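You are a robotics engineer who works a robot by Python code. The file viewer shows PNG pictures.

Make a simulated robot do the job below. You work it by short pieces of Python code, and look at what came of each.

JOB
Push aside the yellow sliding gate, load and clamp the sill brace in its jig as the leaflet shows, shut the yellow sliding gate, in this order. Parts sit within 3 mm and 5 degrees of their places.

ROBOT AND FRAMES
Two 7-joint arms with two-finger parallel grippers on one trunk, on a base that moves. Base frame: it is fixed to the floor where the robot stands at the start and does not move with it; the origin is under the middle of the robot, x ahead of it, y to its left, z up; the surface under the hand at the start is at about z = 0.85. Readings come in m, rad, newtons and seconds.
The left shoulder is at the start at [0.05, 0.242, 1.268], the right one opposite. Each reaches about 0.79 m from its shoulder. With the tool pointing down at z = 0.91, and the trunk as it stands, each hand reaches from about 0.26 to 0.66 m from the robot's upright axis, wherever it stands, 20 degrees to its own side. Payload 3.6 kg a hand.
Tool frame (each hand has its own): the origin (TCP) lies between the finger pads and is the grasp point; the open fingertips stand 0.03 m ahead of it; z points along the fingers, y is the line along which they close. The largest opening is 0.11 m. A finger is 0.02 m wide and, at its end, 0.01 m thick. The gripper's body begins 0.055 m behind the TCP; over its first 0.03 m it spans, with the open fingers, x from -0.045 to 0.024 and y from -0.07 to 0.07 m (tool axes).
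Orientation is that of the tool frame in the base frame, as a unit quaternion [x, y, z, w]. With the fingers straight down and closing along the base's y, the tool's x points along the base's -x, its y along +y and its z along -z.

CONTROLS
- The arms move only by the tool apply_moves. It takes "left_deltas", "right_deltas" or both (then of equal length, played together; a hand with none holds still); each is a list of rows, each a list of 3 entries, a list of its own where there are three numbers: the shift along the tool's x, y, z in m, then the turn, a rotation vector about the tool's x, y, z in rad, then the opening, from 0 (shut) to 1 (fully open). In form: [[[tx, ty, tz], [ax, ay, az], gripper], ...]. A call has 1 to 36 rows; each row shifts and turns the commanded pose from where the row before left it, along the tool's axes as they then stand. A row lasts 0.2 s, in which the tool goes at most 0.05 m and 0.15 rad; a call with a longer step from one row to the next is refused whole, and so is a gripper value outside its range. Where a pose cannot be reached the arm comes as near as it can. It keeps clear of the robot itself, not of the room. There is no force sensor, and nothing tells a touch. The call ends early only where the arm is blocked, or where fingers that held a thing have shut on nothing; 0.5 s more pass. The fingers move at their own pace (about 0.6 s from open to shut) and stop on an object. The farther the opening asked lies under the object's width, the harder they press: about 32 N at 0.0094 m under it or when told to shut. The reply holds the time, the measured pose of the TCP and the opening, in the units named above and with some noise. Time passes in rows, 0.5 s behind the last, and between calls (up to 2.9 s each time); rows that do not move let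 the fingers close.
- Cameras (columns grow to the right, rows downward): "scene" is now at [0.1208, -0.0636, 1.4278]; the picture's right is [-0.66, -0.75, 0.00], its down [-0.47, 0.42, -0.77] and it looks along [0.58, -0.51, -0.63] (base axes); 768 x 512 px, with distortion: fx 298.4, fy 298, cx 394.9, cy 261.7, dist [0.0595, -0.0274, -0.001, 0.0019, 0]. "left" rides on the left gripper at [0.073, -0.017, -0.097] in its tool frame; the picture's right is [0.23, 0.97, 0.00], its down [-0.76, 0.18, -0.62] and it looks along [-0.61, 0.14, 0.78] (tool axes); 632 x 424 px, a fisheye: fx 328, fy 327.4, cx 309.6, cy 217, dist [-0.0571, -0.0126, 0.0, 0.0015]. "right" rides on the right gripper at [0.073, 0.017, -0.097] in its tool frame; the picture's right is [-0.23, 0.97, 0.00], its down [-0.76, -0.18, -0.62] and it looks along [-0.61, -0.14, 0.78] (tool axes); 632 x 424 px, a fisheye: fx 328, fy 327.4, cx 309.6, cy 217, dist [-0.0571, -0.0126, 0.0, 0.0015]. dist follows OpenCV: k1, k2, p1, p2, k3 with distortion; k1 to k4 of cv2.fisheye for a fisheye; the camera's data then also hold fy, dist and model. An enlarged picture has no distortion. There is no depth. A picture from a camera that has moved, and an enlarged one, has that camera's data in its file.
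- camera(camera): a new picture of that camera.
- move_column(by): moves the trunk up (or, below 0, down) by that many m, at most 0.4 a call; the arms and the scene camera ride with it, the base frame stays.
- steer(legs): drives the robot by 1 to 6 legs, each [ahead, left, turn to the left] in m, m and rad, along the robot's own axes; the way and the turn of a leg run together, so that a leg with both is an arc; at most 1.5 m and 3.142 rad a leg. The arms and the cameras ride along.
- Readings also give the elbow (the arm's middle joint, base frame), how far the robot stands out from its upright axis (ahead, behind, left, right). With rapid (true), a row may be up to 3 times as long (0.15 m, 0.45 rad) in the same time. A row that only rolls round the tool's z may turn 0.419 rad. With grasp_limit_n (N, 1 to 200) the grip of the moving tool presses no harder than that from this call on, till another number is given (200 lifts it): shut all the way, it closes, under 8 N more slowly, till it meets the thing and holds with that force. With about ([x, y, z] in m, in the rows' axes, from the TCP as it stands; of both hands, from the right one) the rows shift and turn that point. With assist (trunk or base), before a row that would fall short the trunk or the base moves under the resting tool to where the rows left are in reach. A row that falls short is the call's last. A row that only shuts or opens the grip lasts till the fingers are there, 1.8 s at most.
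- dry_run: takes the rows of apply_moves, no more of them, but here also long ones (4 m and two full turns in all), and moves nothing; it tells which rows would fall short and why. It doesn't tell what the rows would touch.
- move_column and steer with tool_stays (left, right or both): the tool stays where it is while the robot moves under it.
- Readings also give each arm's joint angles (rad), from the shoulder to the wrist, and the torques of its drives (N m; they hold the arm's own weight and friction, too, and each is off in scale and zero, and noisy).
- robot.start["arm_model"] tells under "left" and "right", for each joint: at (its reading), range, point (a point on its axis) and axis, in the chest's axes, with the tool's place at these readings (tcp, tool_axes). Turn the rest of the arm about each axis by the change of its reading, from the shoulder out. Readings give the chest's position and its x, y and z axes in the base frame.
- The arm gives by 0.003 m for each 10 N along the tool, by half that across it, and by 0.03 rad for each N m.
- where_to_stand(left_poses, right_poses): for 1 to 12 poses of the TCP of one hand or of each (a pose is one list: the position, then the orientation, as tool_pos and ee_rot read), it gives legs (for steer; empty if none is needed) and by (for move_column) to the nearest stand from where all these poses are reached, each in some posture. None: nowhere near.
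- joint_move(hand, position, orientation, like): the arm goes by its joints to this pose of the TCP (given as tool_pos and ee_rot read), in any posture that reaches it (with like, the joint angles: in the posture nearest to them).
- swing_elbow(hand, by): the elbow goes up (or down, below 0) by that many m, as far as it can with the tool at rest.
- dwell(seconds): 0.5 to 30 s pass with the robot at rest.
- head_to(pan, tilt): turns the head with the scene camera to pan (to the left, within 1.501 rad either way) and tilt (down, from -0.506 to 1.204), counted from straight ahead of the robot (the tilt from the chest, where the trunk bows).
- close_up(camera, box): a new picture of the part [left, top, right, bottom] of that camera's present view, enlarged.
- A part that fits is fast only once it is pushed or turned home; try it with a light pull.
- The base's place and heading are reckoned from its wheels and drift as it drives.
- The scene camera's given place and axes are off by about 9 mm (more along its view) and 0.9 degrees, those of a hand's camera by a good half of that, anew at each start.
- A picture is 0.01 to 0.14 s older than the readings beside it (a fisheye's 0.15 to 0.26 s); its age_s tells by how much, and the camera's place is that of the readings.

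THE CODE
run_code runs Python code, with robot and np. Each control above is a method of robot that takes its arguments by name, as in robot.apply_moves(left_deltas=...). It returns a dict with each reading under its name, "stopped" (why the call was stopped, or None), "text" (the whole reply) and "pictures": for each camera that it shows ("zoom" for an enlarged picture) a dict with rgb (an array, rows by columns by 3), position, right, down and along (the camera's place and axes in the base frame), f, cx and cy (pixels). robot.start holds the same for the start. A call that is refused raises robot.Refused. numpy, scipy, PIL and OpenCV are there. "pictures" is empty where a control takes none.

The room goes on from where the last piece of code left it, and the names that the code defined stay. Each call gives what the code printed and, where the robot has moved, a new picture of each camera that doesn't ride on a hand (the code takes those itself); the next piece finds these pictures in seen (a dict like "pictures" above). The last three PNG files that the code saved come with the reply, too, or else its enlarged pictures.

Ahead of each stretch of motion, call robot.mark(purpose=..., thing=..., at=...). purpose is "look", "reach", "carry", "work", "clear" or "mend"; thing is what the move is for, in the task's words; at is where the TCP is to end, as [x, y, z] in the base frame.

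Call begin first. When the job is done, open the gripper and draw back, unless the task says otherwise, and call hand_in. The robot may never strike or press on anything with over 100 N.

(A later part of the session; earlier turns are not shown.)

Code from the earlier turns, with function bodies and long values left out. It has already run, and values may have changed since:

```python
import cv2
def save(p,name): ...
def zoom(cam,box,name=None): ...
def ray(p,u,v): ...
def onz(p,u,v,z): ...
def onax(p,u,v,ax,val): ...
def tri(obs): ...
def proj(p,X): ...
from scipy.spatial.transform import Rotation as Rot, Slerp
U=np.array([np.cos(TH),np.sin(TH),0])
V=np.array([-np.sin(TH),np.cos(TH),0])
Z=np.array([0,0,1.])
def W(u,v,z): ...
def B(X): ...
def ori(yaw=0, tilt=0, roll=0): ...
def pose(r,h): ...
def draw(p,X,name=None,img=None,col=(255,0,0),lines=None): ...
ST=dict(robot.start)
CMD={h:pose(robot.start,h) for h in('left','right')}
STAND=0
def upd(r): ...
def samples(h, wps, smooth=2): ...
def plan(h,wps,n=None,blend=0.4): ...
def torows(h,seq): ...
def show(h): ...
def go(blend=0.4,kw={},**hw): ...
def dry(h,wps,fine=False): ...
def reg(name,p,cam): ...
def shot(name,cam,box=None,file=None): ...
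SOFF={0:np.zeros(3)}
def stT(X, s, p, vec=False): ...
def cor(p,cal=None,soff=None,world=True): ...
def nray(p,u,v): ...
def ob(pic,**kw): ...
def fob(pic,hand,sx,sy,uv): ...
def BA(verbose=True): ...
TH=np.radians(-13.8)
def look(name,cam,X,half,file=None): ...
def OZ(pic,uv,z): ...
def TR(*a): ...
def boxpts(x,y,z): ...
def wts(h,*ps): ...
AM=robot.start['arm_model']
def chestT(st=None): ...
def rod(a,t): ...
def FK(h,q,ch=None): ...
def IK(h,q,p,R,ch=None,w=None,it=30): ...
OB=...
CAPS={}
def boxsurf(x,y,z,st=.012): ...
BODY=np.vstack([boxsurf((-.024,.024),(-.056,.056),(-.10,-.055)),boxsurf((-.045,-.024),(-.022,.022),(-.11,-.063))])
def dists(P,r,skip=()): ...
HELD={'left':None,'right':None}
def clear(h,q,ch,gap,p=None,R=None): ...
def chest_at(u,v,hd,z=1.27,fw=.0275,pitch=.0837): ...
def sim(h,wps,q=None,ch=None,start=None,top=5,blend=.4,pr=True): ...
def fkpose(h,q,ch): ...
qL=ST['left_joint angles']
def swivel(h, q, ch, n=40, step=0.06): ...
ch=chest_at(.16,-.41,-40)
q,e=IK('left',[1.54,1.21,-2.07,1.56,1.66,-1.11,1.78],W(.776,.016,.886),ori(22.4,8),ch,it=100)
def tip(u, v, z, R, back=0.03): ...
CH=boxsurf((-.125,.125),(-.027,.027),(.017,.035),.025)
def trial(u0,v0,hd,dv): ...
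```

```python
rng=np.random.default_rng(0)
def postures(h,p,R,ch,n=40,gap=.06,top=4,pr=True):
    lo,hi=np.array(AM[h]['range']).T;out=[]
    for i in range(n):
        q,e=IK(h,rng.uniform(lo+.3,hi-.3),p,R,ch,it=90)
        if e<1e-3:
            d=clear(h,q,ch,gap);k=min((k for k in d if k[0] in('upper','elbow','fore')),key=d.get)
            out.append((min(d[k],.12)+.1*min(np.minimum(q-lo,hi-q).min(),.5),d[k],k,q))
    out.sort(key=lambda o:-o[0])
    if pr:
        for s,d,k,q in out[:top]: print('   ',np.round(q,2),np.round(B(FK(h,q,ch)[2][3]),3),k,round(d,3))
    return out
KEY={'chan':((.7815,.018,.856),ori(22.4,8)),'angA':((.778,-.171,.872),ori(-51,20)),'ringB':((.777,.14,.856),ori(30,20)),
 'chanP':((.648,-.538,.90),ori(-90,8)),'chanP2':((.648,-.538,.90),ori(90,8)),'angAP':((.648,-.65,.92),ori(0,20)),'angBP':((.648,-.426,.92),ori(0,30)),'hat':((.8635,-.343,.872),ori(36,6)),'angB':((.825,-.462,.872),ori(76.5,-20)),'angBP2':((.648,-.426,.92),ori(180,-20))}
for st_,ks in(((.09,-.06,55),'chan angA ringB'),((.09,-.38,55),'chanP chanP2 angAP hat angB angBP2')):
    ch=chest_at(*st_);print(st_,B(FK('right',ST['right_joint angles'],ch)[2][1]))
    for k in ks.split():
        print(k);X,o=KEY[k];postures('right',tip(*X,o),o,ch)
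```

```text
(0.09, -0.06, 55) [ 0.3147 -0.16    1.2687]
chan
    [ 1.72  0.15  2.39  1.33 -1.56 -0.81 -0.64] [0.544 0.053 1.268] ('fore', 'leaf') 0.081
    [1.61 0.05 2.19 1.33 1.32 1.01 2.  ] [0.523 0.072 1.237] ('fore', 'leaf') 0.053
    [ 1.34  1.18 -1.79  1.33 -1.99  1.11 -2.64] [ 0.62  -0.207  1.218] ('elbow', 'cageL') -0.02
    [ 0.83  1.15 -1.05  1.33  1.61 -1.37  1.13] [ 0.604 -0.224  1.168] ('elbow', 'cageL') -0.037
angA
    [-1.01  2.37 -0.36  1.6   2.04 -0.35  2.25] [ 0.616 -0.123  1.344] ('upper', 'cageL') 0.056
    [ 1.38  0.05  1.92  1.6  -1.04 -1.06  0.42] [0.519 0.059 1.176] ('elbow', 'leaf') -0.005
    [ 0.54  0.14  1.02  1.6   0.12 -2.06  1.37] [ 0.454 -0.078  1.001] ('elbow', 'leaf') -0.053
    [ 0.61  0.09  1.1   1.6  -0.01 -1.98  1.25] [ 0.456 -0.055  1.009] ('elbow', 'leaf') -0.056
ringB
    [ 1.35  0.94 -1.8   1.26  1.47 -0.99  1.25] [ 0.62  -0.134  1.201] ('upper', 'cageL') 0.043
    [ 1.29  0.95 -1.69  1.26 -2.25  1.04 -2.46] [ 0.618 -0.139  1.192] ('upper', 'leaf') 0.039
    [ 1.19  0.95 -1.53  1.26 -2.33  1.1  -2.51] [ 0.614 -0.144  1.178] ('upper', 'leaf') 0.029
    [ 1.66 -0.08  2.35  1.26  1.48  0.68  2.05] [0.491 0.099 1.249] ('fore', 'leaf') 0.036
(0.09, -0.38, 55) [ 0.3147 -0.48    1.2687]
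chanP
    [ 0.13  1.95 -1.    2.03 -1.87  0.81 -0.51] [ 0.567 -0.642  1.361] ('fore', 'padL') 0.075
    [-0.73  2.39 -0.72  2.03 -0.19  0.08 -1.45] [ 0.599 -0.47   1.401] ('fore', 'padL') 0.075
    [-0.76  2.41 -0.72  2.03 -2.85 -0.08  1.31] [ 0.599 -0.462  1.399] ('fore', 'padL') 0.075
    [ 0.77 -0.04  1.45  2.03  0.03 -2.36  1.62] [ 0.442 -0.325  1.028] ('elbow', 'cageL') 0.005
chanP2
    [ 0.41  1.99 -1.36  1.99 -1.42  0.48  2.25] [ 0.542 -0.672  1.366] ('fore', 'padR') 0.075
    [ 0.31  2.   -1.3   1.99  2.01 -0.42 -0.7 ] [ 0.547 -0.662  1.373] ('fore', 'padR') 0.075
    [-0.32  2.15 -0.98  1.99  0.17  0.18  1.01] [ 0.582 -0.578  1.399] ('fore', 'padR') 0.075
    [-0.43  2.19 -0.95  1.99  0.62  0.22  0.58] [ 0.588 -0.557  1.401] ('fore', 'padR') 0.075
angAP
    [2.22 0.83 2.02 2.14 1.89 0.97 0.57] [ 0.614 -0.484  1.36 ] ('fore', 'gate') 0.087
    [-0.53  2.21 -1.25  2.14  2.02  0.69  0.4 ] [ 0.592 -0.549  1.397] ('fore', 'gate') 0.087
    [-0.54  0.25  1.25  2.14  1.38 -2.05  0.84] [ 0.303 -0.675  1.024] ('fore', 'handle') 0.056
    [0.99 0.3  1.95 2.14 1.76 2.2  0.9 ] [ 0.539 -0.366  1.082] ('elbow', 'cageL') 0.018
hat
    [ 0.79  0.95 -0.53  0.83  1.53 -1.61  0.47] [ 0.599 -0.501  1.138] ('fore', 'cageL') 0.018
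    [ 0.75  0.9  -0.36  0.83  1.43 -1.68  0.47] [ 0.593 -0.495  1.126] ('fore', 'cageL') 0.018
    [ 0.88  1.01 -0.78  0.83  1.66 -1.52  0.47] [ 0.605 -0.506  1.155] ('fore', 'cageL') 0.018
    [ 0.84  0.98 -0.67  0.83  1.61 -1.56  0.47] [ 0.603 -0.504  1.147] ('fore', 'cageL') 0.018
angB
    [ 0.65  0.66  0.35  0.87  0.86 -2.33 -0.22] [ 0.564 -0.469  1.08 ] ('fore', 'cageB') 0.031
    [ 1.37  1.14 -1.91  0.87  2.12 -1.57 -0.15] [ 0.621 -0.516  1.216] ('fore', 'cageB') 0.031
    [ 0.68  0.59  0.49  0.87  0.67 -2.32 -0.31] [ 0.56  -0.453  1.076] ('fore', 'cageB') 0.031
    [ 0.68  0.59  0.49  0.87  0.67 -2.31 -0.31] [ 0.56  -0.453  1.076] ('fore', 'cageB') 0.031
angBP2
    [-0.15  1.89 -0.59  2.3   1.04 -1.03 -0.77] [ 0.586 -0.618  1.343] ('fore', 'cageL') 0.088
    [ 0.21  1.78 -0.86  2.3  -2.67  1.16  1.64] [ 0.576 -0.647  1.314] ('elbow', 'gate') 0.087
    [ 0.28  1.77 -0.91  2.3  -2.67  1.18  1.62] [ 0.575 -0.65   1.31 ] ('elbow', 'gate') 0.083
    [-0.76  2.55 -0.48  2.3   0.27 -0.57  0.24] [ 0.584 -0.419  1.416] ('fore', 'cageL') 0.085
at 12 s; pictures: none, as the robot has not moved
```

```python
import time
def RB(st_,x,y,z): return W(st_[0],st_[1],0)+Rot.from_euler('z',TH+np.radians(st_[2])).apply([x,y,z])
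def trialB(LL,LJ,dz,**ck):
    print('=====',LL,LJ,dz)
    c1=chest_at(*LL,z=1.27+dz,**ck);c2=chest_at(*LJ,z=1.27+dz,**ck);q=np.array(qL)
    def S(name,w,c,held=None):
        nonlocal q;print(name,end=' ');HELD['left']=held;q=sim('left',w,q,c,fkpose('left',q,c));HELD['left']=None
    o=ori(22.4,8)
    S('pre',[(np.array([.44,.38,1.22-dz*0]),ori(22.4-LL[2]+13.8,8),.075)],chestT())
    S('toChan',[(tip(.7815,.018,.95,o),o),(tip(.7815,.018,.856,o),o)],c1)
    o2=ori(-90,8)
    S('lift',[(W(.74,0.0,1.19),ori(10,8),.053),(RB(LL,.34,.17,1.21),ori(-90+LL[2],8))],c1,CH)
    S('chanPlace',[(W(.56,-.538,1.12),o2),(tip(.648,-.538,.97,o2),o2),(tip(.648,-.538,.90,o2),o2)],c2,CH)
    o7=ori(-51,20)
    S('back',[(W(.62,-.538,1.05),o2),(RB(LJ,.34,.17,1.21),ori(-23,10))],c2)
    S('angA',[(W(.70,-.10,1.19),o7),(tip(.778,-.171,.872,o7),o7)],c1)
    S('lift',[(W(.70,-.10,1.19),o7),(RB(LL,.35,.17,1.21),ori(LL[2],20))],c1)
    o8=ori(0,20)
    S('angAPlace',[(tip(.648,-.65,.98,o8),o8),(tip(.648,-.65,.92,o8),o8)],c2)
    o=ori(0,0)
    S('ringA',[(W(.6,-.6,1.05),o),(W(.419,-.419,1.0),o),(W(.419,-.419,.885),o)],c2)
    S('ringAP',[(W(.419,-.419,1.0),o),(W(.648,-.443,1.0),o),(W(.648,-.443,.935),o)],c2)
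trialB((.15,-.14,-28),(.07,-.64,0),0)
trialB((.15,-.14,-28),(.10,-.64,0),.08,fw=.005,pitch=.015)
```

```text
===== (0.15, -0.14, -28) (0.07, -0.64, 0) 0
pre left 14 rows ikerr 0.0002 dq 0.16 q [ 2.23  1.14 -1.85  1.82  2.49 -2.19  2.3 ] margin [0.73 0.32 0.72 0.68 0.01 0.6  0.7 ] elbow [0.0581 0.5431 1.346 ] 
     fingers-leaf 137@5, body-leaf 214@6, flange-leaf 246@5, fingers-cageL 248@0, fingers-beige 249@13
toChan left 11 rows ikerr 0.0001 dq 0.12 q [ 1.43  1.02 -1.89  1.43  1.69 -1.2   1.74] margin [0.76 1.37 0.68 0.68 0.41 0.7  0.72] elbow [0.5818 0.1896 1.2182] 
     fingers-table 3@10, upper-leaf 55@10, elbow-leaf 60@10, fore-leaf 70@10, body-table 85@10
lift left 27 rows ikerr 0.0001 dq 0.11 q [ 1.9   0.88 -1.38  2.2   2.63 -2.02  0.48] margin [0.88 1.29 0.68 0.31 0.23 0.79 1.09] elbow [0.5968 0.1493 1.3279] 
     held-cageL -14@24, fingers-table 12@0, held-leaf 47@17, upper-leaf 58@0, body-cageL 61@26
chanPlace left 13 rows ikerr 0.0001 dq 0.15 q [ 1.27  0.24 -1.32  0.93  1.79 -1.65 -0.42] margin [1.08 0.64 1.17 0.33 0.26 0.85 2.53] elbow [ 0.4069 -0.3526  1.1589] 
     body-padL 11@12, held-plate 12@12, body-armL 15@12, fore-cageL 19@6, fingers-armL 24@11
back left 14 rows ikerr 0.0002 dq 0.21 q [ 2.1   0.88 -1.56  2.3   2.47 -1.89  1.64] margin [0.87 0.65 1.01 0.21 0.39 0.96 1.36] elbow [ 0.3171 -0.1764  1.3635] 
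     body-padL 13@0, fore-cageL 15@5, body-armL 17@0, fingers-armL 24@0, elbow-cageL 25@3
angA left 15 rows ikerr 0.0002 dq 0.14 q [ 1.24  0.79 -1.54  1.41  1.5  -1.09  0.61] margin [0.89 1.19 1.01 0.22 0.41 0.96 1.39] elbow [0.5938 0.125  1.1716] 
     fingers-table 17@14, upper-leaf 22@14, fingers-cageL 33@14, elbow-leaf 37@14, fore-leaf 47@14
lift left 14 rows ikerr 0.0002 dq 0.27 q [ 2.15  0.85 -1.6   2.39  2.3  -1.89  2.14] margin [0.82 1.21 0.96 0.13 0.56 0.97 0.86] elbow [0.5834 0.147  1.3762] 
     upper-leaf 25@0, fingers-table 26@0, fingers-cageL 32@13, elbow-leaf 40@0, body-cageL 47@13
angAPlace left 13 rows ikerr 0.0001 dq 0.17 q [ 1.42  0.05 -1.68  1.12  1.49 -1.44  1.61] margin [0.84 0.45 0.88 0.14 0.59 0.98 0.86] elbow [ 0.4204 -0.4126  1.1918] 
     elbow-cageL 20@6, fingers-blocks 21@12, upper-cageL 30@6, fore-cageL 30@6, fingers-postR 43@12
ringA left 15 rows ikerr 0.0001 dq 0.20 q [ 1.22  0.91 -1.73  2.06  1.52 -1.51  1.69] margin [1.37 0.46 0.83 0.3  0.76 1.03 1.17] elbow [ 0.3096 -0.1698  1.1737] 
     fingers-table 3@14, elbow-cageL 21@5, fore-cageL 28@5, fingers-blocks 29@0, upper-cageL 31@5
ringAP left 13 rows ikerr 0.0002 dq 0.20 q [ 1.38  0.41 -1.55  1.02  1.89 -1.63  1.12] margin [1.46 0.81 0.84 0.31 0.86 1.11 1.22] elbow [ 0.4038 -0.301   1.1883] 
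     fore-cageL -6@8, fingers-blocks 9@12, body-padL 12@12, fingers-table 12@0, body-armL 23@12
===== (0.15, -0.14, -28) (0.1, -0.64, 0) 0.08
pre left 14 rows ikerr 0.0002 dq 0.16 q [ 2.23  1.14 -1.85  1.82  2.49 -2.19  2.3 ] margin [0.73 0.32 0.72 0.68 0.01 0.6  0.7 ] elbow [0.0581 0.5431 1.346 ] 
     fingers-leaf 137@5, body-leaf 214@6, flange-leaf 246@5, fingers-cageL 248@0, fingers-beige 249@13
toChan left 14 rows ikerr 0.0002 dq 0.11 q [ 1.19  0.81 -1.89  1.07  1.71 -1.    1.54] margin [0.76 1.21 0.67 0.67 0.4  0.7  0.72] elbow [0.5704 0.1452 1.2503] 
     fingers-table 3@13, elbow-leaf 82@13, fore-leaf 85@13, body-table 85@13, upper-leaf 91@13
lift left 27 rows ikerr 0.0001 dq 0.13 q [ 1.72  0.9  -1.55  2.21  2.31 -1.79  0.31] margin [1.11 1.24 0.66 0.3  0.56 1.07 1.22] elbow [0.5814 0.16   1.3795] 
     held-cageL -14@24, fingers-table 12@0, held-leaf 47@17, body-cageL 61@26, fingers-leaf 61@24
chanPlace left 12 rows ikerr 0.0002 dq 0.19 q [ 1.14  0.15 -1.5   0.71  1.79 -1.38 -0.63] margin [1.26 0.55 1.   0.33 0.58 1.08 2.37] elbow [ 0.4081 -0.3801  1.2179] 
     body-padL 11@11, held-plate 12@11, body-armL 15@11, fore-cageL 16@6, elbow-cageL 22@6
back left 14 rows ikerr 0.0002 dq 0.21 q [ 1.87  0.88 -1.71  2.32  2.13 -1.71  1.56] margin [1.1  0.58 0.86 0.2  0.73 1.16 1.45] elbow [ 0.3384 -0.1767  1.4085] 
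     body-padL 13@0, fore-cageL 14@5, body-armL 17@0, elbow-cageL 23@3, fingers-armL 24@0
angA left 15 rows ikerr 0.0001 dq 0.16 q [ 1.1   0.6  -1.65  1.04  1.55 -0.85  0.36] margin [1.11 1.   0.86 0.21 0.74 1.16 1.48] elbow [0.5699 0.082  1.2205] 
     fingers-table 17@14, fingers-cageL 33@14, body-cageL 51@14, elbow-leaf 56@14, fingers-leaf 58@1
lift left 14 rows ikerr 0.0001 dq 0.29 q [ 1.9   0.84 -1.75  2.4   1.94 -1.75  2.11] margin [1.07 1.03 0.82 0.11 0.92 1.12 0.89] elbow [0.5796 0.1474 1.4153] 
     fingers-table 26@0, fingers-cageL 32@13, body-cageL 47@13, fingers-leaf 61@12, elbow-leaf 62@0
angAPlace left 12 rows ikerr 0.0002 dq 0.20 q [ 1.23 -0.02 -1.78  0.95  1.37 -1.24  1.54] margin [1.09 0.38 0.79 0.14 0.95 1.12 0.89] elbow [ 0.4137 -0.4336  1.2347] 
     fingers-blocks 21@11, elbow-cageL 28@6, upper-cageL 38@6, fore-cageL 38@6, fingers-postR 43@11
ringA left 15 rows ikerr 0.0002 dq 0.19 q [ 1.05  0.82 -1.85  1.87  1.31 -1.28  1.62] margin [1.56 0.4  0.72 0.4  0.94 1.21 1.24] elbow [ 0.3215 -0.1901  1.2229] 
     fingers-table 3@14, elbow-cageL 20@5, fore-cageL 25@6, fingers-blocks 29@0, upper-cageL 30@5
ringAP left 13 rows ikerr 0.0001 dq 0.21 q [ 1.2   0.32 -1.63  0.84  1.82 -1.41  0.96] margin [1.64 0.73 0.72 0.41 0.99 1.33 1.29] elbow [ 0.4069 -0.3263  1.2348] 
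     fore-cageL -4@8, fingers-blocks 9@12, body-padL 12@12, fingers-table 12@0, body-armL 23@12
at 12 s; pictures: none, as the robot has not moved
```

```python
for uv in [(100,326),(67,268),(70,312),(215,294),(135,25)]: print('Rz3',uv,onz(cor('Rz3'),*uv,.08),onz(cor('Rz3'),*uv,.15))
for uv in [(361,232),(384,260),(477,294),(508,277)]: print('Lz4',uv,onz(cor('Lz4'),*uv,.08),onz(cor('Lz4'),*uv,.15))
for uv in [(516,453),(562,472),(308,490)]: print('S4a',uv,onz(cor('S4a'),*uv,.08),onz(cor('S4a'),*uv,.15))
def baseclear(u0,v0,hd):
    c,s=np.cos(np.radians(hd)),np.sin(np.radians(hd));out=[]
    for pu,pv in [(.364,.165),(.364,.308),(.41,.165),(.11,-.935),(0,-.935),(-.1,-.935),(-.2,-.935)]:
        x=c*(pu-u0)+s*(pv-v0);y=-s*(pu-u0)+c*(pv-v0);d=np.array([abs(x)-.27+.06,abs(y)-.235+.06]);out.append(np.linalg.norm(np.maximum(d,0))+min(d.max(),0)-.06)
    return min(out)
def swrange(h,key,ch,q0):
    X,o=key;q,e=IK(h,q0,tip(*X,o),o,ch,it=120)
    if e>1e-3: return None
    out=[]
    for c in swivel(h,q,ch,n=14,step=.15):
        d=clear(h,c,ch,.05);k=min((k for k in d if k[0] in('upper','elbow','fore')),key=d.get);out.append((d[k],k,c))
    return max(out,key=lambda o:o[0])
q0=[1.3,.8,-1.7,1.2,1.6,-1.2,1.0]
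for st_ in [(.12,-.10,25),(.10,-.04,35),(.06,.02,35),(.10,-.02,45),(.05,.04,45),(.0,.12,45),(.08,-.02,55),(.03,.03,55),(.0,.12,60)]:
    print(st_,'base',round(baseclear(*st_),3),B(FK('right',q0,chest_at(*st_))[2][1]))
    for k in('chan','angA','ringB'):
        r=swrange('right',KEY[k],chest_at(*st_),q0);print('    ',k,r and (round(r[0],3),r[1],np.round(r[2],2)))
```

```text
Rz3 (100, 326) [ 0.1807 -0.1501  0.08  ] [ 0.186  -0.1664  0.15  ]
Rz3 (67, 268) [ 0.0398 -0.2403  0.08  ] [ 0.0527 -0.2518  0.15  ]
Rz3 (70, 312) [ 0.13   -0.2395  0.08  ] [ 0.138 -0.251  0.15 ]
Rz3 (215, 294) [0.1852 0.1876 0.08  ] [0.1903 0.153  0.15  ]
Rz3 (135, 25) [-0.2704 -0.0652  0.08  ] [-0.2407 -0.0861  0.15  ]
Lz4 (361, 232) [ 0.1359 -0.2468  0.08  ] [ 0.1492 -0.2377  0.15  ]
Lz4 (384, 260) [ 0.1789 -0.1621  0.08  ] [ 0.1899 -0.1575  0.15  ]
Lz4 (477, 294) [0.1841 0.1779 0.08  ] [0.1949 0.1646 0.15  ]
Lz4 (508, 277) [0.1208 0.2653 0.08  ] [0.1349 0.2473 0.15  ]
S4a (516, 453) [ 0.1899 -0.1728  0.08  ] [ 0.1871 -0.1646  0.15  ]
S4a (562, 472) [ 0.1553 -0.2439  0.08  ] [ 0.1542 -0.232   0.15  ]
S4a (308, 490) [0.1879 0.1785 0.08  ] [0.1852 0.1683 0.15  ]
(0.12, -0.1, 25) base 0.063 [ 0.2646 -0.2989  1.2687]
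     chan None
     angA (np.float64(-0.052), ('elbow', 'cageL'), array([ 0.77,  0.22, -0.27,  1.14,  0.73, -2.14,  2.15]))
     ringB None
(0.1, -0.04, 35) base 0.064 [ 0.2769 -0.2108  1.2687]
     chan (np.float64(0.023), ('upper', 'cageL'), array([ 1.66,  0.48, -2.49,  0.97,  2.35, -0.86,  0.75]))
     angA (np.float64(-0.057), ('fore', 'cageL'), array([ 0.68,  0.84, -0.62,  1.37,  1.28, -1.97,  2.37]))
     ringB (np.float64(0.056), ('elbow', 'leaf'), array([ 1.59,  0.23, -2.49,  0.81,  2.19, -0.69,  0.82]))
(0.06, 0.02, 35) base 0.062 [ 0.2369 -0.1508  1.2687]
     chan (np.float64(0.062), ('elbow', 'leaf'), array([ 1.63,  0.54, -2.56,  0.82,  2.57, -0.88,  0.47]))
     angA (np.float64(-0.036), ('elbow', 'cageL'), array([ 1.77,  0.9 , -2.56,  1.19,  1.89, -0.99,  2.12]))
     ringB (np.float64(0.044), ('fore', 'leaf'), array([ 1.6 ,  0.34, -2.55,  0.79,  2.36, -0.65,  0.57]))
(0.1, -0.02, 45) base 0.047 [ 0.3039 -0.1575  1.2687]
     chan (np.float64(0.033), ('elbow', 'cageL'), array([ 1.78,  0.83, -2.56,  1.28,  2.09, -0.76,  0.9 ]))
     angA (np.float64(-0.058), ('fore', 'cageL'), array([ 1.03,  1.35, -1.44,  1.55,  1.5 , -1.45,  2.46]))
     ringB (np.float64(0.074), ('upper', 'cageL'), array([ 1.7 ,  0.61, -2.47,  1.22,  1.75, -0.63,  1.16]))
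(0.05, 0.04, 45) base 0.04 [ 0.2539 -0.0975  1.2687]
     chan (np.float64(0.069), ('elbow', 'cageL'), array([ 1.71,  0.91, -2.52,  1.07,  2.3 , -0.81,  0.56]))
     angA (np.float64(-0.042), ('elbow', 'cageL'), array([ 1.79,  1.28, -2.46,  1.3 ,  1.7 , -1.06,  2.13]))
     ringB (np.float64(0.074), ('fore', 'leaf'), array([ 1.7 ,  0.71, -2.53,  1.11,  1.99, -0.56,  0.8 ]))
(0.0, 0.12, 45) base 0.034 [ 0.2039 -0.0175  1.2687]
     chan (np.float64(0.042), ('fore', 'leaf'), array([ 1.57,  0.92, -2.55,  0.71,  2.73, -0.92,  0.12]))
     angA (np.float64(0.043), ('fore', 'leaf'), array([ 1.67,  1.21, -2.56,  0.88,  2.12, -0.88,  1.6 ]))
     ringB (np.float64(0.043), ('fore', 'leaf'), array([ 1.65,  0.82, -2.55,  0.94,  2.36, -0.56,  0.3 ]))
(0.08, -0.02, 55) base 0.044 [ 0.3047 -0.12    1.2687]
     chan (np.float64(0.025), ('elbow', 'cageL'), array([ 1.79,  1.16, -2.49,  1.35,  1.95, -0.82,  0.93]))
     angA (np.float64(-0.065), ('elbow', 'cageL'), array([ 1.78,  1.58, -2.33,  1.57,  1.53, -1.24,  2.39]))
     ringB (np.float64(0.087), ('upper', 'leaf'), array([ 1.74,  0.9 , -2.5 ,  1.33,  1.62, -0.62,  1.22]))
(0.03, 0.03, 55) base 0.035 [ 0.2547 -0.07    1.2687]
     chan (np.float64(0.068), ('elbow', 'cageL'), array([ 1.71,  1.18, -2.46,  1.11,  2.21, -0.84,  0.57]))
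     angA (np.float64(-0.037), ('elbow', 'cageL'), array([ 1.94,  1.54, -2.56,  1.29,  1.66, -1.09,  2.08]))
     ringB (np.float64(0.075), ('fore', 'leaf'), array([ 1.69,  0.99, -2.46,  1.19,  1.85, -0.59,  0.84]))
(0.0, 0.12, 60) base 0.058 [0.2325 0.04   1.2687]
     chan (np.float64(0.063), ('fore', 'leaf'), array([ 1.7 ,  1.41, -2.52,  0.98,  2.42, -0.84,  0.2 ]))
     angA (np.float64(0.068), ('fore', 'leaf'), array([-0.48,  1.69, -0.67,  1.  ,  2.31, -0.66,  1.42]))
     ringB (np.float64(0.059), ('fore', 'leaf'), array([ 1.74,  1.33, -2.49,  1.22,  1.92, -0.55,  0.54]))
at 12 s; pictures: none, as the robot has not moved
```

```python
from matplotlib.path import Path as _P
```

```text
Traceback (most recent call last):
  File "code37", line 2, in <module>
    from matplotlib.path import Path as _P
ModuleNotFoundError: No module named 'matplotlib'
at 12 s; pictures: none, as the robot has not moved
```

```python
POLY=np.array([(.21,0),(.195,.17),(.145,.255),(.04,.255),(-.27,.09),(-.27,-.09),(.04,-.255),(.145,-.255),(.195,-.17)],np.float32)
def baseclear(u0,v0,hd):
    c,s=np.cos(np.radians(hd)),np.sin(np.radians(hd))
    return min(-cv2.pointPolygonTest(POLY,(float(c*(pu-u0)+s*(pv-v0)),float(-s*(pu-u0)+c*(pv-v0))),True) for pu,pv in [(.364,.165),(.364,.205),(.364,.268),(.364,.308),(.41,.165),(.11,-.935),(0,-.935),(-.1,-.935),(-.2,-.935)])
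def trialA(RL,RC,RH):
    print('=====',RL,RC,RH,[round(baseclear(RL[0],v,RL[2]),3) for v in np.linspace(RC[1],RL[1],6)])
    c1=chest_at(*RL);c2=chest_at(*RC);c3=chest_at(*RH);q=np.array(ST['right_joint angles'])
    def S(name,w,c,held=None):
        nonlocal q;print(name,end=' ');HELD['right']=held;q=sim('right',w,q,c,fkpose('right',q,c));HELD['right']=None
    o=ori(22.4,8);S0_=(0,0,13.8)
    S('pre',[(W(.39,-.785,1.22),ori(0,28,-4),.05),(RB(S0_,.25,-.46,1.22),ori(0,10),.075)],chestT())
    S('toChan',[(W(.70,.0,1.21),o,.075),(tip(.7815,.018,.95,o),o),(tip(.7815,.018,.856,o),o)],c1)
    o2=ori(90,8)
    S('lift',[(W(.74,0.0,1.19),ori(30,8),.053),(W(.41,RL[1]+.03,1.21),o2)],c1,CH)
    S('chanPlace',[(W(.42,-.48,1.19),o2),(W(.56,-.538,1.12),o2),(tip(.648,-.538,.97,o2),o2),(tip(.648,-.538,.90,o2),o2)],c2,CH)
    S('up',[(W(.64,-.54,1.08),o2)],c2)
    o3=ori(36,8)
    S('hat',[(W(.80,-.39,1.08),o3,.06),(tip(.8635,-.343,.93,o3),o3),(tip(.8635,-.343,.872,o3),o3)],c3)
    S('hatPlace',[(tip(.86,-.346,.93,o3),o3,.046),(W(.80,-.40,1.09),o3),(W(.64,-.538,1.09),o2),(tip(.648,-.538,.92,o2),o2)],c3)
    o5=ori(76.5,-18)
    S('angB',[(W(.648,-.538,1.08),o2,.05),(tip(.80,-.43,1.02,o5),o5,.03),(tip(.83,-.445,.91,o5),o5),(tip(.825,-.462,.872,o5),o5)],c3)
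    o6=ori(180,-18)
    S('angBPlace',[(tip(.83,-.43,.90,o5),o5,.003),(tip(.74,-.40,.96,ori(120,-18)),ori(120,-18)),(tip(.64,-.426,.97,o6),o6),(tip(.64,-.426,.92,o6),o6)],c3)
    S('up',[(W(.60,-.45,1.1),ori(150,-10),.03),(W(.5,-.55,1.18),ori(60,0)),(W(.41+RH[0]-RC[0],RH[1]-.38,1.21),ori(-20,10))],c3)
    o7=ori(-51,20)
    S('angA',[(W(.5,-.1,1.21),ori(-30,15),.03),(W(.72,-.10,1.20),o7),(tip(.778,-.171,.872,o7),o7)],c1)
    o8=ori(0,20)
    S('lift',[(W(.72,-.10,1.20),o7,.003),(W(.5,-.1,1.21),ori(-30,15)),(W(.42,RL[1]-.38,1.21),ori(-20,15))],c1)
    S('angAPlace',[(tip(.648,-.65,.98,o8),o8,.003),(tip(.648,-.65,.92,o8),o8)],c2)
trialA((.08,.22,30),(.08,-.27,30),(.15,-.29,30))
```

```text
===== (0.08, 0.22, 30) (0.08, -0.27, 30) (0.15, -0.29, 30) [0.276, 0.217, 0.161, 0.108, 0.066, 0.03]
pre right 14 rows ikerr 0.0001 dq 0.29 q [ 0.83  2.33 -0.61  2.29  2.52 -1.5   0.87] margin [1.76 0.23 1.52 0.23 0.34 1.11 2.13] elbow [ 0.0472 -0.4818  1.4329] 
     fingers-handle -2@0, fingers-gate 24@0, body-gate 42@0, fingers-cageR 50@0, body-handle 56@0
toChan right 16 rows ikerr 0.0439 dq 0.24 q [-1.12  2.29  0.2   1.31  2.51 -0.62  0.19] margin [0.03 0.26 1.98 0.25 0.35 1.28 2.11] elbow [ 0.535  -0.0639  1.3162] 
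     fingers-table 3@15, fingers-leaf 73@0, body-table 85@15, elbow-cageL 89@9, fore-leaf 98@15
lift right 20 rows ikerr 0.0002 dq 0.17 q [-0.29  2.55  0.8   2.36  2.64 -1.11  0.43] margin [0.07 0.01 1.77 0.16 0.16 1.6  2.57] elbow [ 0.4209 -0.0415  1.514 ] 
     held-leaf 30@12, fingers-table 44@0, fingers-leaf 55@14, fore-leaf 103@0, held-wall 112@0
chanPlace right 18 rows ikerr 0.0494 dq 1.04 q [ 1.29  1.53 -1.69  1.66  1.96 -1.19 -0.63] margin [0.88 0.04 0.88 0.07 0.   0.73 2.37] elbow [ 0.4299 -0.7052  1.2506] 
     fingers-blocks 3@17, body-padR 11@17, held-plate 12@17, elbow-gate 14@16, body-armR 15@17
up right 6 rows ikerr 0.0001 dq 0.15 q [ 1.5   1.66 -1.43  1.82  2.24 -1.77 -0.34] margin [1.46 0.9  0.89 0.69 0.63 1.1  2.38] elbow [ 0.3988 -0.7265  1.2726] 
     body-padR 13@0, fingers-blocks 13@0, elbow-gate 14@0, body-armR 16@0, fore-gate 24@3
hat right 14 rows ikerr 0.0001 dq 0.19 q [ 1.28  0.71 -1.47  0.87  1.81 -1.34  0.44] margin [1.4  0.92 1.09 0.69 0.63 1.1  2.19] elbow [ 0.6086 -0.5134  1.177 ] 
     elbow-gate -37@0, upper-gate -27@0, fore-gate -27@0, elbow-cageR -8@0, upper-cageR 2@0
hatPlace right 18 rows ikerr 0.0002 dq 0.16 q [ 1.41  1.68 -1.8   2.    1.82 -1.21 -0.4 ] margin [1.38 0.78 0.77 0.39 0.65 1.07 2.18] elbow [ 0.4614 -0.7506  1.2638] 
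     elbow-gate -41@17, upper-gate -31@17, fore-gate -31@17, elbow-cageR -8@11, upper-cageR 2@11
angB right 15 rows ikerr 0.0002 dq 0.20 q [ 1.27  0.78 -1.51  0.89  1.85 -1.78 -0.1 ] margin [1.4  0.8  0.79 0.42 0.67 0.7  2.61] elbow [ 0.6059 -0.5339  1.179 ] 
     elbow-gate -41@4, upper-gate -31@4, fore-gate -31@4, elbow-cageR -8@4, upper-cageR 2@4
angBPlace right 18 rows ikerr 0.0002 dq 0.18 q [ 1.13  1.37 -1.56  2.3   1.26 -1.51 -1.09] margin [1.59 1.16 1.01 0.17 0.98 0.89 1.91] elbow [ 0.5294 -0.6962  1.2242] 
     fore-cageL 5@6, elbow-gate 11@15, wrist-cageL 12@6, body-ballL 17@0, upper-gate 21@15
up right 28 rows ikerr 0.0160 dq 0.24 q [ 1.65  2.51 -1.    2.44  2.72 -2.28  1.67] margin [1.25 0.05 1.02 0.   0.   0.49 1.34] elbow [ 0.2066 -0.7704  1.2851] 
     elbow-gate -40@9, upper-gate -30@9, fore-gate -30@9, elbow-cageR -8@8, upper-cageR 2@8
angA right 18 rows ikerr 0.0002 dq 0.22 q [ 0.67  1.2  -0.8   1.08  1.41 -1.37  1.7 ] margin [1.33 0.09 1.57 0.07 0.17 0.34 0.56] elbow [ 0.461  -0.1658  1.1694] 
     fore-leaf -15@17, elbow-leaf 5@17, elbow-cageL 7@9, fore-cageL 13@12, upper-leaf 15@17
lift right 18 rows ikerr 0.0000 dq 0.22 q [ 1.67  2.52 -1.    2.47  2.6  -2.19  1.62] margin [1.3  0.04 1.56 0.04 0.26 0.34 0.56] elbow [ 0.1342 -0.2598  1.2805] 
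     fore-leaf -11@0, elbow-cageL 7@7, elbow-leaf 11@0, fore-cageL 13@4, upper-cageL 17@7
angAPlace right 11 rows ikerr 0.0002 dq 0.18 q [ 2.46  2.15 -2.42  1.84  1.43 -1.47  0.85] margin [0.51 0.07 0.15 0.05 0.3  0.67 1.39] elbow [ 0.297  -0.7366  1.1417] 
     fore-handle 18@8, fingers-blocks 21@10, fore-gate 30@8, fingers-plate 51@10, fingers-postR 51@10
at 12 s; pictures: none, as the robot has not moved
```

```python
def trialA(RL,RC,z=1.27,**ck):
    print('=====',RL,RC,[round(baseclear(*(np.array(RC)*(1-s)+np.array(RL)*s)),3) for s in np.linspace(0,1,6)])
    c1=chest_at(*RL,z=z,**ck);c2=chest_at(*RC,z=z,**ck);q=np.array(ST['right_joint angles']);print(B(FK('right',q,c1)[2][1]),B(FK('right',q,c2)[2][1]))
    def S(name,w,c,held=None):
        nonlocal q;print(name,end=' ');HELD['right']=held;q=sim('right',w,q,c,fkpose('right',q,c));HELD['right']=None
    o=ori(22.4,8);S0_=(0,0,13.8);T1=W(RL[0]+.37,RL[1]-.27,1.35);T2=W(RC[0]+.37,RC[1]-.27,1.35)
    S('pre',[(W(.39,-.785,1.22),ori(0,28,-4),.05),(RB(S0_,.17,-.44,1.33),ori(-10,10),.075)],chestT())
    S('toChan',[(W(.70,.0,1.21),o,.075),(tip(.7815,.018,.95,o),o),(tip(.7815,.018,.856,o),o)],c1)
    o2=ori(90,8)
    S('lift',[(W(.74,0.0,1.19),ori(30,8),.053),(T1,o2)],c1,CH)
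    S('chanPlace',[(W(.55,-.53,1.26),o2),(tip(.648,-.538,.97,o2),o2),(tip(.648,-.538,.90,o2),o2)],c2,CH)
    o3=ori(36,8)
    S('hat',[(W(.64,-.54,1.06),o2),(W(.80,-.39,1.06),o3,.06),(tip(.8635,-.343,.93,o3),o3),(tip(.8635,-.343,.872,o3),o3)],c2)
    S('hatPlace',[(tip(.86,-.346,.93,o3),o3,.046),(W(.80,-.40,1.09),o3),(W(.64,-.538,1.09),o2),(tip(.648,-.538,.92,o2),o2)],c2)
    o5=ori(76.5,-18)
    S('angB',[(W(.648,-.538,1.08),o2,.05),(tip(.80,-.43,1.02,o5),o5,.03),(tip(.83,-.445,.91,o5),o5),(tip(.825,-.462,.872,o5),o5)],c2)
    o6=ori(180,-18)
    S('angBPlace',[(tip(.83,-.43,.90,o5),o5,.003),(tip(.74,-.41,.96,ori(120,-12)),ori(120,-12)),(tip(.64,-.426,.97,o6),o6),(tip(.64,-.426,.92,o6),o6)],c2)
    S('up',[(W(.60,-.45,1.1),ori(150,-10),.03),(T2,ori(20,10))],c2)
    o7=ori(-51,12)
    S('angA',[(W(.72,-.10,1.20),o7,.03),(tip(.778,-.171,.872,o7),o7)],c1)
    o8=ori(0,12)
    S('lift',[(W(.72,-.10,1.20),o7,.003),(T1,ori(-20,12))],c1)
    S('angAPlace',[(tip(.648,-.65,.98,o8),o8,.003),(tip(.648,-.65,.92,o8),o8)],c2)
trialA((.07,.21,35),(.14,-.17,35))
trialA((.055,.20,50),(.10,-.23,50))
```

```text
===== (0.07, 0.21, 35) (0.14, -0.17, 35) [0.178, 0.14, 0.102, 0.075, 0.049, 0.035]
[0.2469 0.0392 1.2687] [ 0.3169 -0.3408  1.2687]
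pre right 15 rows ikerr 0.0531 dq 0.27 q [ 0.99  2.56 -0.57  2.28  2.8  -1.72  0.96] margin [1.77 0.   1.58 0.23 0.07 1.05 2.04] elbow [-0.0279 -0.4449  1.4421] 
     fingers-handle -2@0, fingers-gate 23@0, body-gate 42@0, fingers-cageR 49@0, body-handle 55@0
toChan right 17 rows ikerr 0.0399 dq 0.25 q [-1.08  2.2   0.12  1.32  2.53 -0.61  0.16] margin [0.07 0.03 2.   0.24 0.09 1.15 2.03] elbow [ 0.5402 -0.0602  1.3163] 
     fingers-table 3@16, elbow-cageL 66@9, upper-cageL 76@9, fore-cageL 76@9, body-table 85@16
lift right 18 rows ikerr 0.1168 dq 0.34 q [ 1.12  2.22 -0.64  2.23  2.86 -1.99 -0.09] margin [0.12 0.16 1.93 0.29 0.01 0.87 2.78] elbow [ 0.2829 -0.2521  1.3783] 
     fingers-table 42@0, held-cageL 79@15, held-leaf 82@10, fore-leaf 106@0, held-wall 108@0
chanPlace right 14 rows ikerr 0.0071 dq 0.24 q [ 1.37  1.94 -1.91  1.75  2.01 -1.06 -0.97] margin [1.6  0.03 0.66 0.3  0.   0.9  2.03] elbow [ 0.4204 -0.6362  1.2835] 
     fingers-blocks 3@13, body-padR 11@13, held-plate 12@13, body-armR 15@13, held-cageL 16@0
hat right 17 rows ikerr 0.0002 dq 0.20 q [ 1.04  1.08 -1.21  1.02  1.82 -1.33  0.26] margin [1.6  0.47 0.69 0.62 0.63 1.22 2.05] elbow [ 0.587  -0.4723  1.1794] 
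     body-cageL 8@15, body-padR 13@0, fingers-blocks 13@0, body-armR 16@0, fingers-table 19@16
hatPlace right 18 rows ikerr 0.0002 dq 0.19 q [ 1.48  1.98 -1.9   1.78  2.01 -1.2  -0.91] margin [1.49 0.45 0.66 0.6  0.57 1.11 2.09] elbow [ 0.4048 -0.6414  1.2771] 
     body-cageL 8@0, body-padR 14@17, body-armR 17@17, body-cageB 23@0, fingers-blocks 23@17
angB right 15 rows ikerr 0.0001 dq 0.18 q [ 1.03  1.11 -1.25  0.96  1.76 -1.71 -0.32] margin [1.5  0.48 0.69 0.63 0.63 0.7  2.11] elbow [ 0.5831 -0.4813  1.1816] 
     body-ballL 9@14, fingers-table 17@14, body-padR 19@0, body-armR 20@0, body-rodL 21@14
angBPlace right 18 rows ikerr 0.0002 dq 0.16 q [ 0.94  1.86 -1.57  2.29  1.1  -0.97 -1.49] margin [1.88 0.63 0.99 0.18 1.06 1.04 1.47] elbow [ 0.4543 -0.6194  1.3097] 
     body-ballL 17@0, fingers-blocks 21@17, fingers-table 24@0, fore-cageL 25@3, fingers-ballL 28@0
up right 23 rows ikerr 0.0703 dq 0.22 q [ 1.05  2.56 -0.58  2.27  2.84 -1.79  0.83] margin [1.92 0.01 1.02 0.1  0.02 1.07 1.52] elbow [ 0.2658 -0.6033  1.432 ] 
     fingers-blocks 31@0, fingers-postL 56@0, fingers-plate 61@0, body-padL 63@0, fingers-padL 65@1
angA right 19 rows ikerr 0.0323 dq 0.30 q [-1.02  2.02 -0.04  1.13  2.44 -0.71  1.29] margin [0.13 0.02 1.95 0.25 0.05 1.1  1.33] elbow [ 0.5172 -0.1156  1.3032] 
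     fingers-table 18@18, body-cageL 41@18, elbow-cageL 51@15, fore-cageL 58@15, fingers-cageL 58@18
lift right 18 rows ikerr 0.0624 dq 0.19 q [ 1.    2.56 -0.49  2.29  2.8  -1.85  1.61] margin [0.2  0.   1.98 0.22 0.06 1.01 1.35] elbow [ 0.1999 -0.2167  1.4432] 
     body-cageL 43@0, fingers-table 48@0, fingers-cageL 61@0, wrist-cageL 61@0, fore-cageL 64@0
angAPlace right 13 rows ikerr 0.0001 dq 0.17 q [ 1.97  2.29 -2.04  1.69  1.7  -1.38  0.48] margin [1.   0.02 0.52 0.2  0.09 1.02 1.41] elbow [ 0.3198 -0.6461  1.1982] 
     fingers-blocks 22@12, body-padR 40@12, fingers-padR 50@9, fingers-postR 51@12, fingers-plate 52@12
===== (0.055, 0.2, 50) (0.1, -0.23, 50) [0.266, 0.202, 0.148, 0.094, 0.046, 0.025]
[0.2701 0.0808 1.2687] [ 0.3151 -0.3492  1.2687]
pre right 15 rows ikerr 0.0531 dq 0.27 q [ 0.99  2.56 -0.57  2.28  2.8  -1.72  0.96] margin [1.77 0.   1.58 0.23 0.07 1.05 2.04] elbow [-0.0279 -0.4449  1.4421] 
     fingers-handle -2@0, fingers-gate 23@0, body-gate 42@0, fingers-cageR 49@0, body-handle 55@0
toChan right 16 rows ikerr 0.0002 dq 0.12 q [ 0.75  1.5  -1.3   1.21  1.99 -0.96  0.4 ] margin [1.91 0.02 1.27 0.25 0.09 1.14 2.04] elbow [ 0.5312 -0.0888  1.2334] 
     fingers-table 3@15, fore-leaf 54@15, elbow-leaf 54@15, elbow-cageL 55@9, upper-leaf 64@15
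lift right 19 rows ikerr 0.1524 dq 0.13 q [ 1.33  2.45 -0.88  2.19  2.86 -2.09 -0.1 ] margin [1.64 0.11 1.27 0.33 0.01 0.75 2.39] elbow [ 0.3014 -0.2175  1.3592] 
     fingers-table 13@0, elbow-cageL 55@5, fore-leaf 59@0, elbow-leaf 60@0, upper-cageL 65@5
chanPlace right 13 rows ikerr 0.0247 dq 0.14 q [ 2.4   2.53 -2.04  1.77  1.82 -2.05 -0.65] margin [0.57 0.01 0.53 0.34 0.01 0.58 2.35] elbow [ 0.3618 -0.6071  1.097 ] 
     fingers-blocks 3@12, body-padR 11@12, held-plate 12@12, body-armR 15@12, held-padL 23@9
hat right 17 rows ikerr 0.0001 dq 0.19 q [ 1.6   1.27 -2.25  1.01  2.28 -0.96  0.09] margin [0.6  0.05 0.31 0.6  0.58 0.69 2.38] elbow [ 0.6108 -0.4499  1.2446] 
     body-cageL 8@15, body-padR 13@0, fingers-blocks 13@0, body-armR 16@0, fingers-table 19@16
hatPlace right 18 rows ikerr 0.0002 dq 0.20 q [ 2.53  2.56 -1.96  1.8   1.91 -2.33 -0.52] margin [0.42 0.   0.3  0.59 0.49 0.44 2.41] elbow [ 0.3667 -0.5876  1.0721] 
     body-cageL 8@0, body-padR 14@17, body-armR 17@17, body-cageB 23@0, fingers-blocks 23@17
angB right 15 rows ikerr 0.0002 dq 0.20 q [ 1.6   1.29 -2.33  0.95  2.19 -1.32 -0.45] margin [0.46 0.02 0.24 0.62 0.56 0.49 2.51] elbow [ 0.6083 -0.4567  1.2425] 
     body-ballL 9@14, fingers-table 17@14, body-padR 19@0, body-armR 20@0, body-rodL 21@14
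angBPlace right 18 rows ikerr 0.0002 dq 0.17 q [ 2.06  2.36 -2.27  2.29  1.28 -1.54 -1.71] margin [0.9  0.21 0.24 0.18 0.68 1.1  1.29] elbow [ 0.3804 -0.6393  1.1698] 
     body-ballL 17@0, fingers-blocks 21@17, fingers-table 24@0, fore-cageL 25@3, fingers-ballL 28@0
up right 23 rows ikerr 0.1200 dq 0.21 q [ 1.38  2.56 -0.79  2.23  2.81 -2.13  1.1 ] margin [0.92 0.01 0.34 0.08 0.05 0.63 1.34] elbow [ 0.3095 -0.65    1.3562] 
     fingers-blocks 31@0, fingers-postL 56@0, fingers-plate 61@0, body-padL 63@0, fingers-padL 65@1
angA right 19 rows ikerr 0.0002 dq 0.13 q [ 1.04  1.62 -1.84  0.99  2.18 -0.91  1.3 ] margin [1.6  0.02 0.73 0.29 0.08 0.75 1.12] elbow [ 0.514  -0.1154  1.2547] 
     fingers-table 18@18, elbow-cageL 38@14, body-cageL 41@18, fore-cageL 45@14, upper-cageL 48@14
lift right 19 rows ikerr 0.1067 dq 0.24 q [ 1.34  2.55 -0.7   2.26  2.84 -2.25  1.91] margin [1.63 0.02 0.75 0.25 0.02 0.55 0.98] elbow [ 0.2692 -0.2167  1.3669] 
     fingers-table 27@0, elbow-cageL 37@3, body-cageL 43@0, fore-cageL 43@4, upper-cageL 47@3
angAPlace right 12 rows ikerr 0.0548 dq 0.32 q [ 2.84  2.56 -1.56  1.61  1.61 -2.58  0.65] margin [0.13 0.01 1.   0.24 0.05 0.04 1.1 ] elbow [ 0.4064 -0.5467  1.0432] 
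     fingers-blocks 22@11, body-padR 40@11, fingers-padR 51@8, fingers-postR 51@11, fingers-plate 52@11
at 12 s; pictures: none, as the robot has not moved
```

```python
def B0(X): X=np.array(X,float); return np.stack([X@U,X@V,X@Z],-1)
def W0(u,v,z): return U*u+V*v+Z*z
DR={'R':Rot.identity(),'t':np.zeros(3)}   # reported -> true
def setdrift():
    s=SOFF[STAND];c=np.array(list(ST['robot x, y, heading'][:2])+[0.]);R=Rot.from_rotvec([0,0,s[2]]);DR.update(R=R,t=c-R.apply(c)+np.array([s[0],s[1],0]))
def B(X): return B0(DR['R'].apply(np.array(X,float))+DR['t'])
def W(u,v,z): return DR['R'].inv().apply(W0(u,v,z)-DR['t'])
def ori(yaw=0,tilt=0,roll=0):
    return DR['R'].inv()*Rot.from_euler('z',TH+np.radians(yaw))*Rot.from_euler('x',np.radians(roll))*Rot.from_euler('y',-np.radians(tilt))*Rot.from_quat([0,1,0,0])
def OZ(pic,uv,z): return B0(onz(cor(pic),*uv,z))
def TR(*a):
    X,e=tri([(cor(p),*uv) for p,uv in a]);return B0(X),np.round(np.array(e)*1000,1)
def show(h):
    p,R=pose(ST,h);c,C=CMD[h]
    print(h,'uvz',B(p),'tip',B(p+R.apply([0,0,.03])),'err mm',np.round(B0(p-c)*1000,1),'rot err',B0((R*C.inv()).as_rotvec()),'gap',ST[h+'_finger_gap'],'elbow',B(ST[h+'_elbow']),'\n  q',ST[h+'_joint angles'],'tau',ST[h+'_joint torques'],'chest',B(ST['chest position']),'t',ST['clock'])
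def look(name,cam,uvz,half,file=None):
    p=reg('_t',robot.camera(camera=cam)['pictures'][cam],cam);u,v=proj(cor(p),W0(*uvz)).mean(0);h,w=p['rgb'].shape[:2]
    hy=half*(2/3 if cam=='scene' else 1);u=np.clip(u,4,w-4);v=np.clip(v,4,h-4)
    hx=min(half,u,w-u);hy=min(hy,v,h-v)
    return shot(name,cam,[u-hx,v-hy,u+hx,v+hy],file)
def basepose():
    x,y,a=ST['robot x, y, heading'];b=B([x,y,0]);return np.array([b[0],b[1],np.degrees(a+DR['R'].as_rotvec()[2]-TH)])
def legs_to(targets):
    cur=basepose();legs=[]
    for t in targets:
        t=np.array(t,float);a=np.radians(cur[2]);th=np.radians(t[2]-cur[2]);d=np.array([[np.cos(a),np.sin(a)],[-np.sin(a),np.cos(a)]])@(t[:2]-cur[:2])
        if abs(th)>1e-6: d=np.linalg.solve(np.array([[np.sin(th),np.cos(th)-1],[1-np.cos(th),np.sin(th)]])/th,d)
        legs.append([float(d[0]),float(d[1]),float(th)]);cur=t
    return legs
def simdrive(targets,qr=None,gap=None):
    cur=basepose();worst={};bc=9
    for a,l,th in legs_to(targets):
        for i in range(15):
            h=np.radians(cur[2])+th/30;cur=cur+np.array([np.cos(h)*a-np.sin(h)*l,np.sin(h)*a+np.cos(h)*l,np.degrees(th)])/15;bc=min(bc,baseclear(*cur))
            for hd,q in(('left',ST['left_joint angles']),('right',ST['right_joint angles'] if qr is None else qr)):
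                for k,d in clear(hd,q,chest_at(*cur,z=ST['chest position'][2]),gap if gap and hd=='right' else ST[hd+'_finger_gap']).items(): worst[(hd,)+k]=min(worst.get((hd,)+k,9),d)
    print('drive end',cur,'base clear %.3f'%bc,[(k,round(float(v),3)) for k,v in sorted(worst.items(),key=lambda kv:kv[1])[:4]])
def drive(targets):
    global STAND
    r=upd(robot.steer(legs=legs_to(targets)));STAND=max(SOFF)+1
    c=np.array(list(ST['robot x, y, heading'][:2])+[0.]);d=DR['R'].apply(c)+DR['t']-c;SOFF[STAND]=np.array([d[0],d[1],DR['R'].as_rotvec()[2]])
    for h in CMD: CMD[h]=pose(ST,h)
    print('stopped',r['stopped'],'base',basepose(),'stand',STAND);show('right');return r
RL=(.065,.21,35);RC=(.065,-.19,35);RH=(.14,-.17,35)
w=[(CMD['right'][0],CMD['right'][1],.05),(W(.395,-.785,1.21),ori(0,30,-4),.055,.12),(np.array([.20,-.49,1.22]),ori(1,12),.075)]
q=sim('right',w);dry('right',w,True);simdrive([RL],q,.075)
o=ori(22.4,8);c1=chest_at(*RL)
q=sim('right',[(W(.70,.0,1.21),o,.075),(tip(.7815,.018,.97,o),o)],q,c1,fkpose('right',q,c1))
q=sim('right',[(tip(.7815,.018,.856,o),o)],q,c1,fkpose('right',q,c1))
```

```text
right 15 rows ikerr 0.0002 dq 0.27 q [ 0.97  2.52 -0.83  2.3   2.53 -1.43  0.59] margin [1.76 0.05 1.46 0.21 0.33 1.18 2.42] elbow [-0.0149 -0.4576  1.4348] 
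     fingers-handle 1@0, fingers-gate 20@0, body-gate 39@0, fingers-cageR 46@0, body-handle 47@0
every row is in reach
drive end [ 0.065  0.21  35.   ] base clear 0.040 [(('right', 'fingers', 'cageL'), 0.017), (('right', 'body', 'cageL'), 0.017), (('right', 'flange', 'cageL'), 0.055), (('right', 'wrist', 'cageL'), 0.065)]
right 13 rows ikerr 0.0002 dq 0.22 q [-0.94  2.09  0.34  1.26  2.38 -1.    0.38] margin [0.21 0.08 1.75 0.23 0.34 1.35 2.28] elbow [ 0.5207 -0.0896  1.3311] 
     fingers-leaf 72@0, elbow-cageL 92@9, upper-cageL 102@9, fore-cageL 102@9, body-cageL 111@0
right 5 rows ikerr 0.0433 dq 0.20 q [-1.08  2.2   0.12  1.31  2.54 -0.62  0.15] margin [0.07 0.36 2.18 1.18 0.32 1.89 2.64] elbow [ 0.5353 -0.0596  1.3168] 
     fingers-table 3@4, body-table 85@4, fore-leaf 99@4, flange-table 104@4, cam-table 108@4
at 12 s; pictures: scene
```

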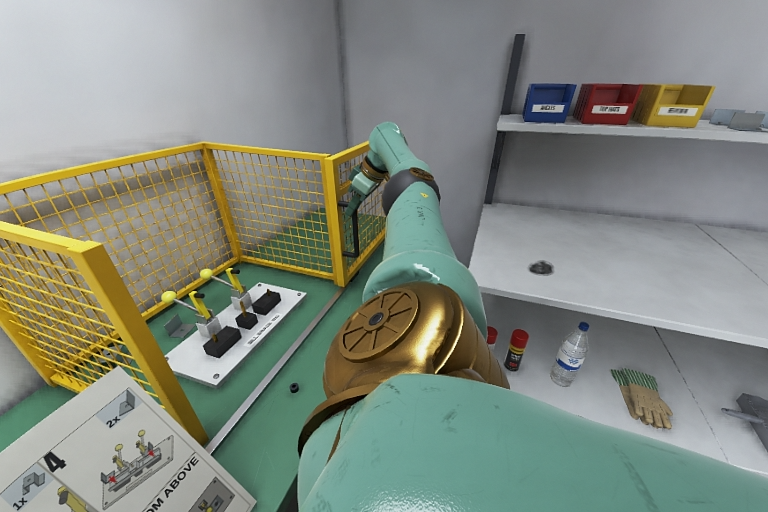

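```python
w=[(CMD['right'][0]+W0(-.002,.002,.003),CMD['right'][1],.05,.012),(W(.39,-.785,1.215),ori(0,30,-4),.055,.12),(np.array([.16,-.475,1.205]),ori(1,12),.075)]
q=sim('right',w);simdrive([RL],q,.075)
robot.mark(purpose='clear',thing='yellow sliding gate handle',at=w[-1][0].tolist())
r=go(right=w)
if not r['stopped']:
    simdrive([RL])
    robot.mark(purpose='reach',thing='sill brace channel',at=W(.777,.016,.886).tolist())
    r=drive([RL])
    r=upd(robot.head_to(pan=-1.05,tilt=0.6))
    shot('S6','scene');shot('R6','right',file='a.png')
```

```text
right 17 rows ikerr 0.0002 dq 0.27 q [ 1.21  2.56 -0.94  2.43  2.51 -1.57  0.66] margin [1.76 0.   1.42 0.09 0.35 1.18 2.34] elbow [-0.0581 -0.4589  1.3897] 
     fingers-handle -3@0, fingers-gate 18@0, body-gate 38@0, fingers-cageR 44@0, body-handle 45@0
drive end [ 0.065  0.21  35.   ] base clear 0.040 [(('right', 'body', 'cageL'), 0.049), (('right', 'fingers', 'cageL'), 0.052), (('right', 'fingers', 'leaf'), 0.062), (('right', 'flange', 'cageL'), 0.08)]
right uvz [ 0.2671 -0.4224  1.2031] tip [ 0.2734 -0.4222  1.1738] err mm [-1.6  0.7 -1.9] rot err [ 0.0017 -0.0041  0.0018] gap 0.0743 elbow [-0.0517 -0.482   1.3449] 
  q [1.395, 2.461, -0.97, 2.433, 2.532, -1.791, 0.84] tau [-3.88, 1.84, 4.37, -2.83, 0.0, 0.12, 0.04] chest [0.0283 0.006  1.2711] t 15.9
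drive end [ 0.065  0.21  35.   ] base clear 0.040 [(('right', 'body', 'cageL'), 0.049), (('right', 'fingers', 'cageL'), 0.053), (('right', 'fingers', 'leaf'), 0.062), (('right', 'flange', 'cageL'), 0.081)]
stopped None base [ 0.0634  0.2069 34.9421] stand 1
right uvz [ 0.4678 -0.0881  1.2036] tip [ 0.4736 -0.0855  1.1743] err mm [0. 0. 0.] rot err [0. 0. 0.] gap 0.0743 elbow [ 0.1881 -0.2605  1.3426] 
  q [1.395, 2.459, -0.97, 2.429, 2.534, -1.791, 0.838] tau [-3.45, 2.58, 4.4, -2.66, -0.07, 0.16, 0.03] chest [0.0886 0.2269 1.27  ] t 18.6
at 20 s; pictures: scene, a.png
```

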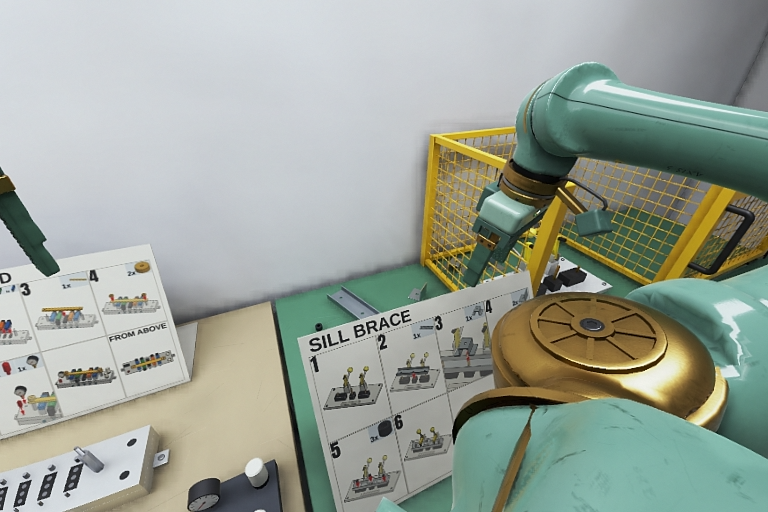

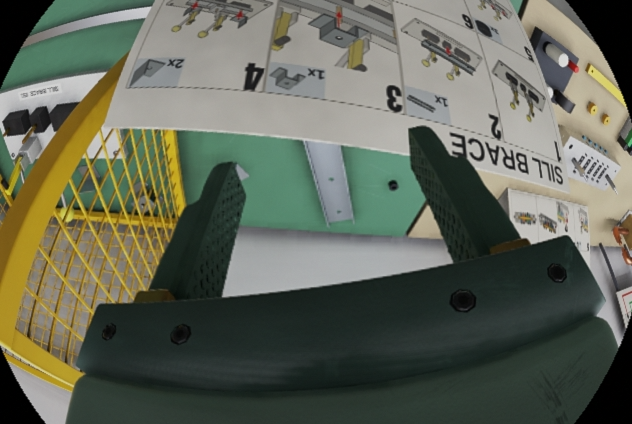

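```python
shot('S6a','scene',[290,265,440,365],'a.png');shot('R6a','right',[225,110,425,240],'b.png');shot('S6b','scene',[515,225,625,300],'c.png')
shot('R6b','right',[5,80,130,200]);shot('R6c','right',[500,130,600,220])
```

```text
at 20 s; pictures: a.png, b.png, c.png
```

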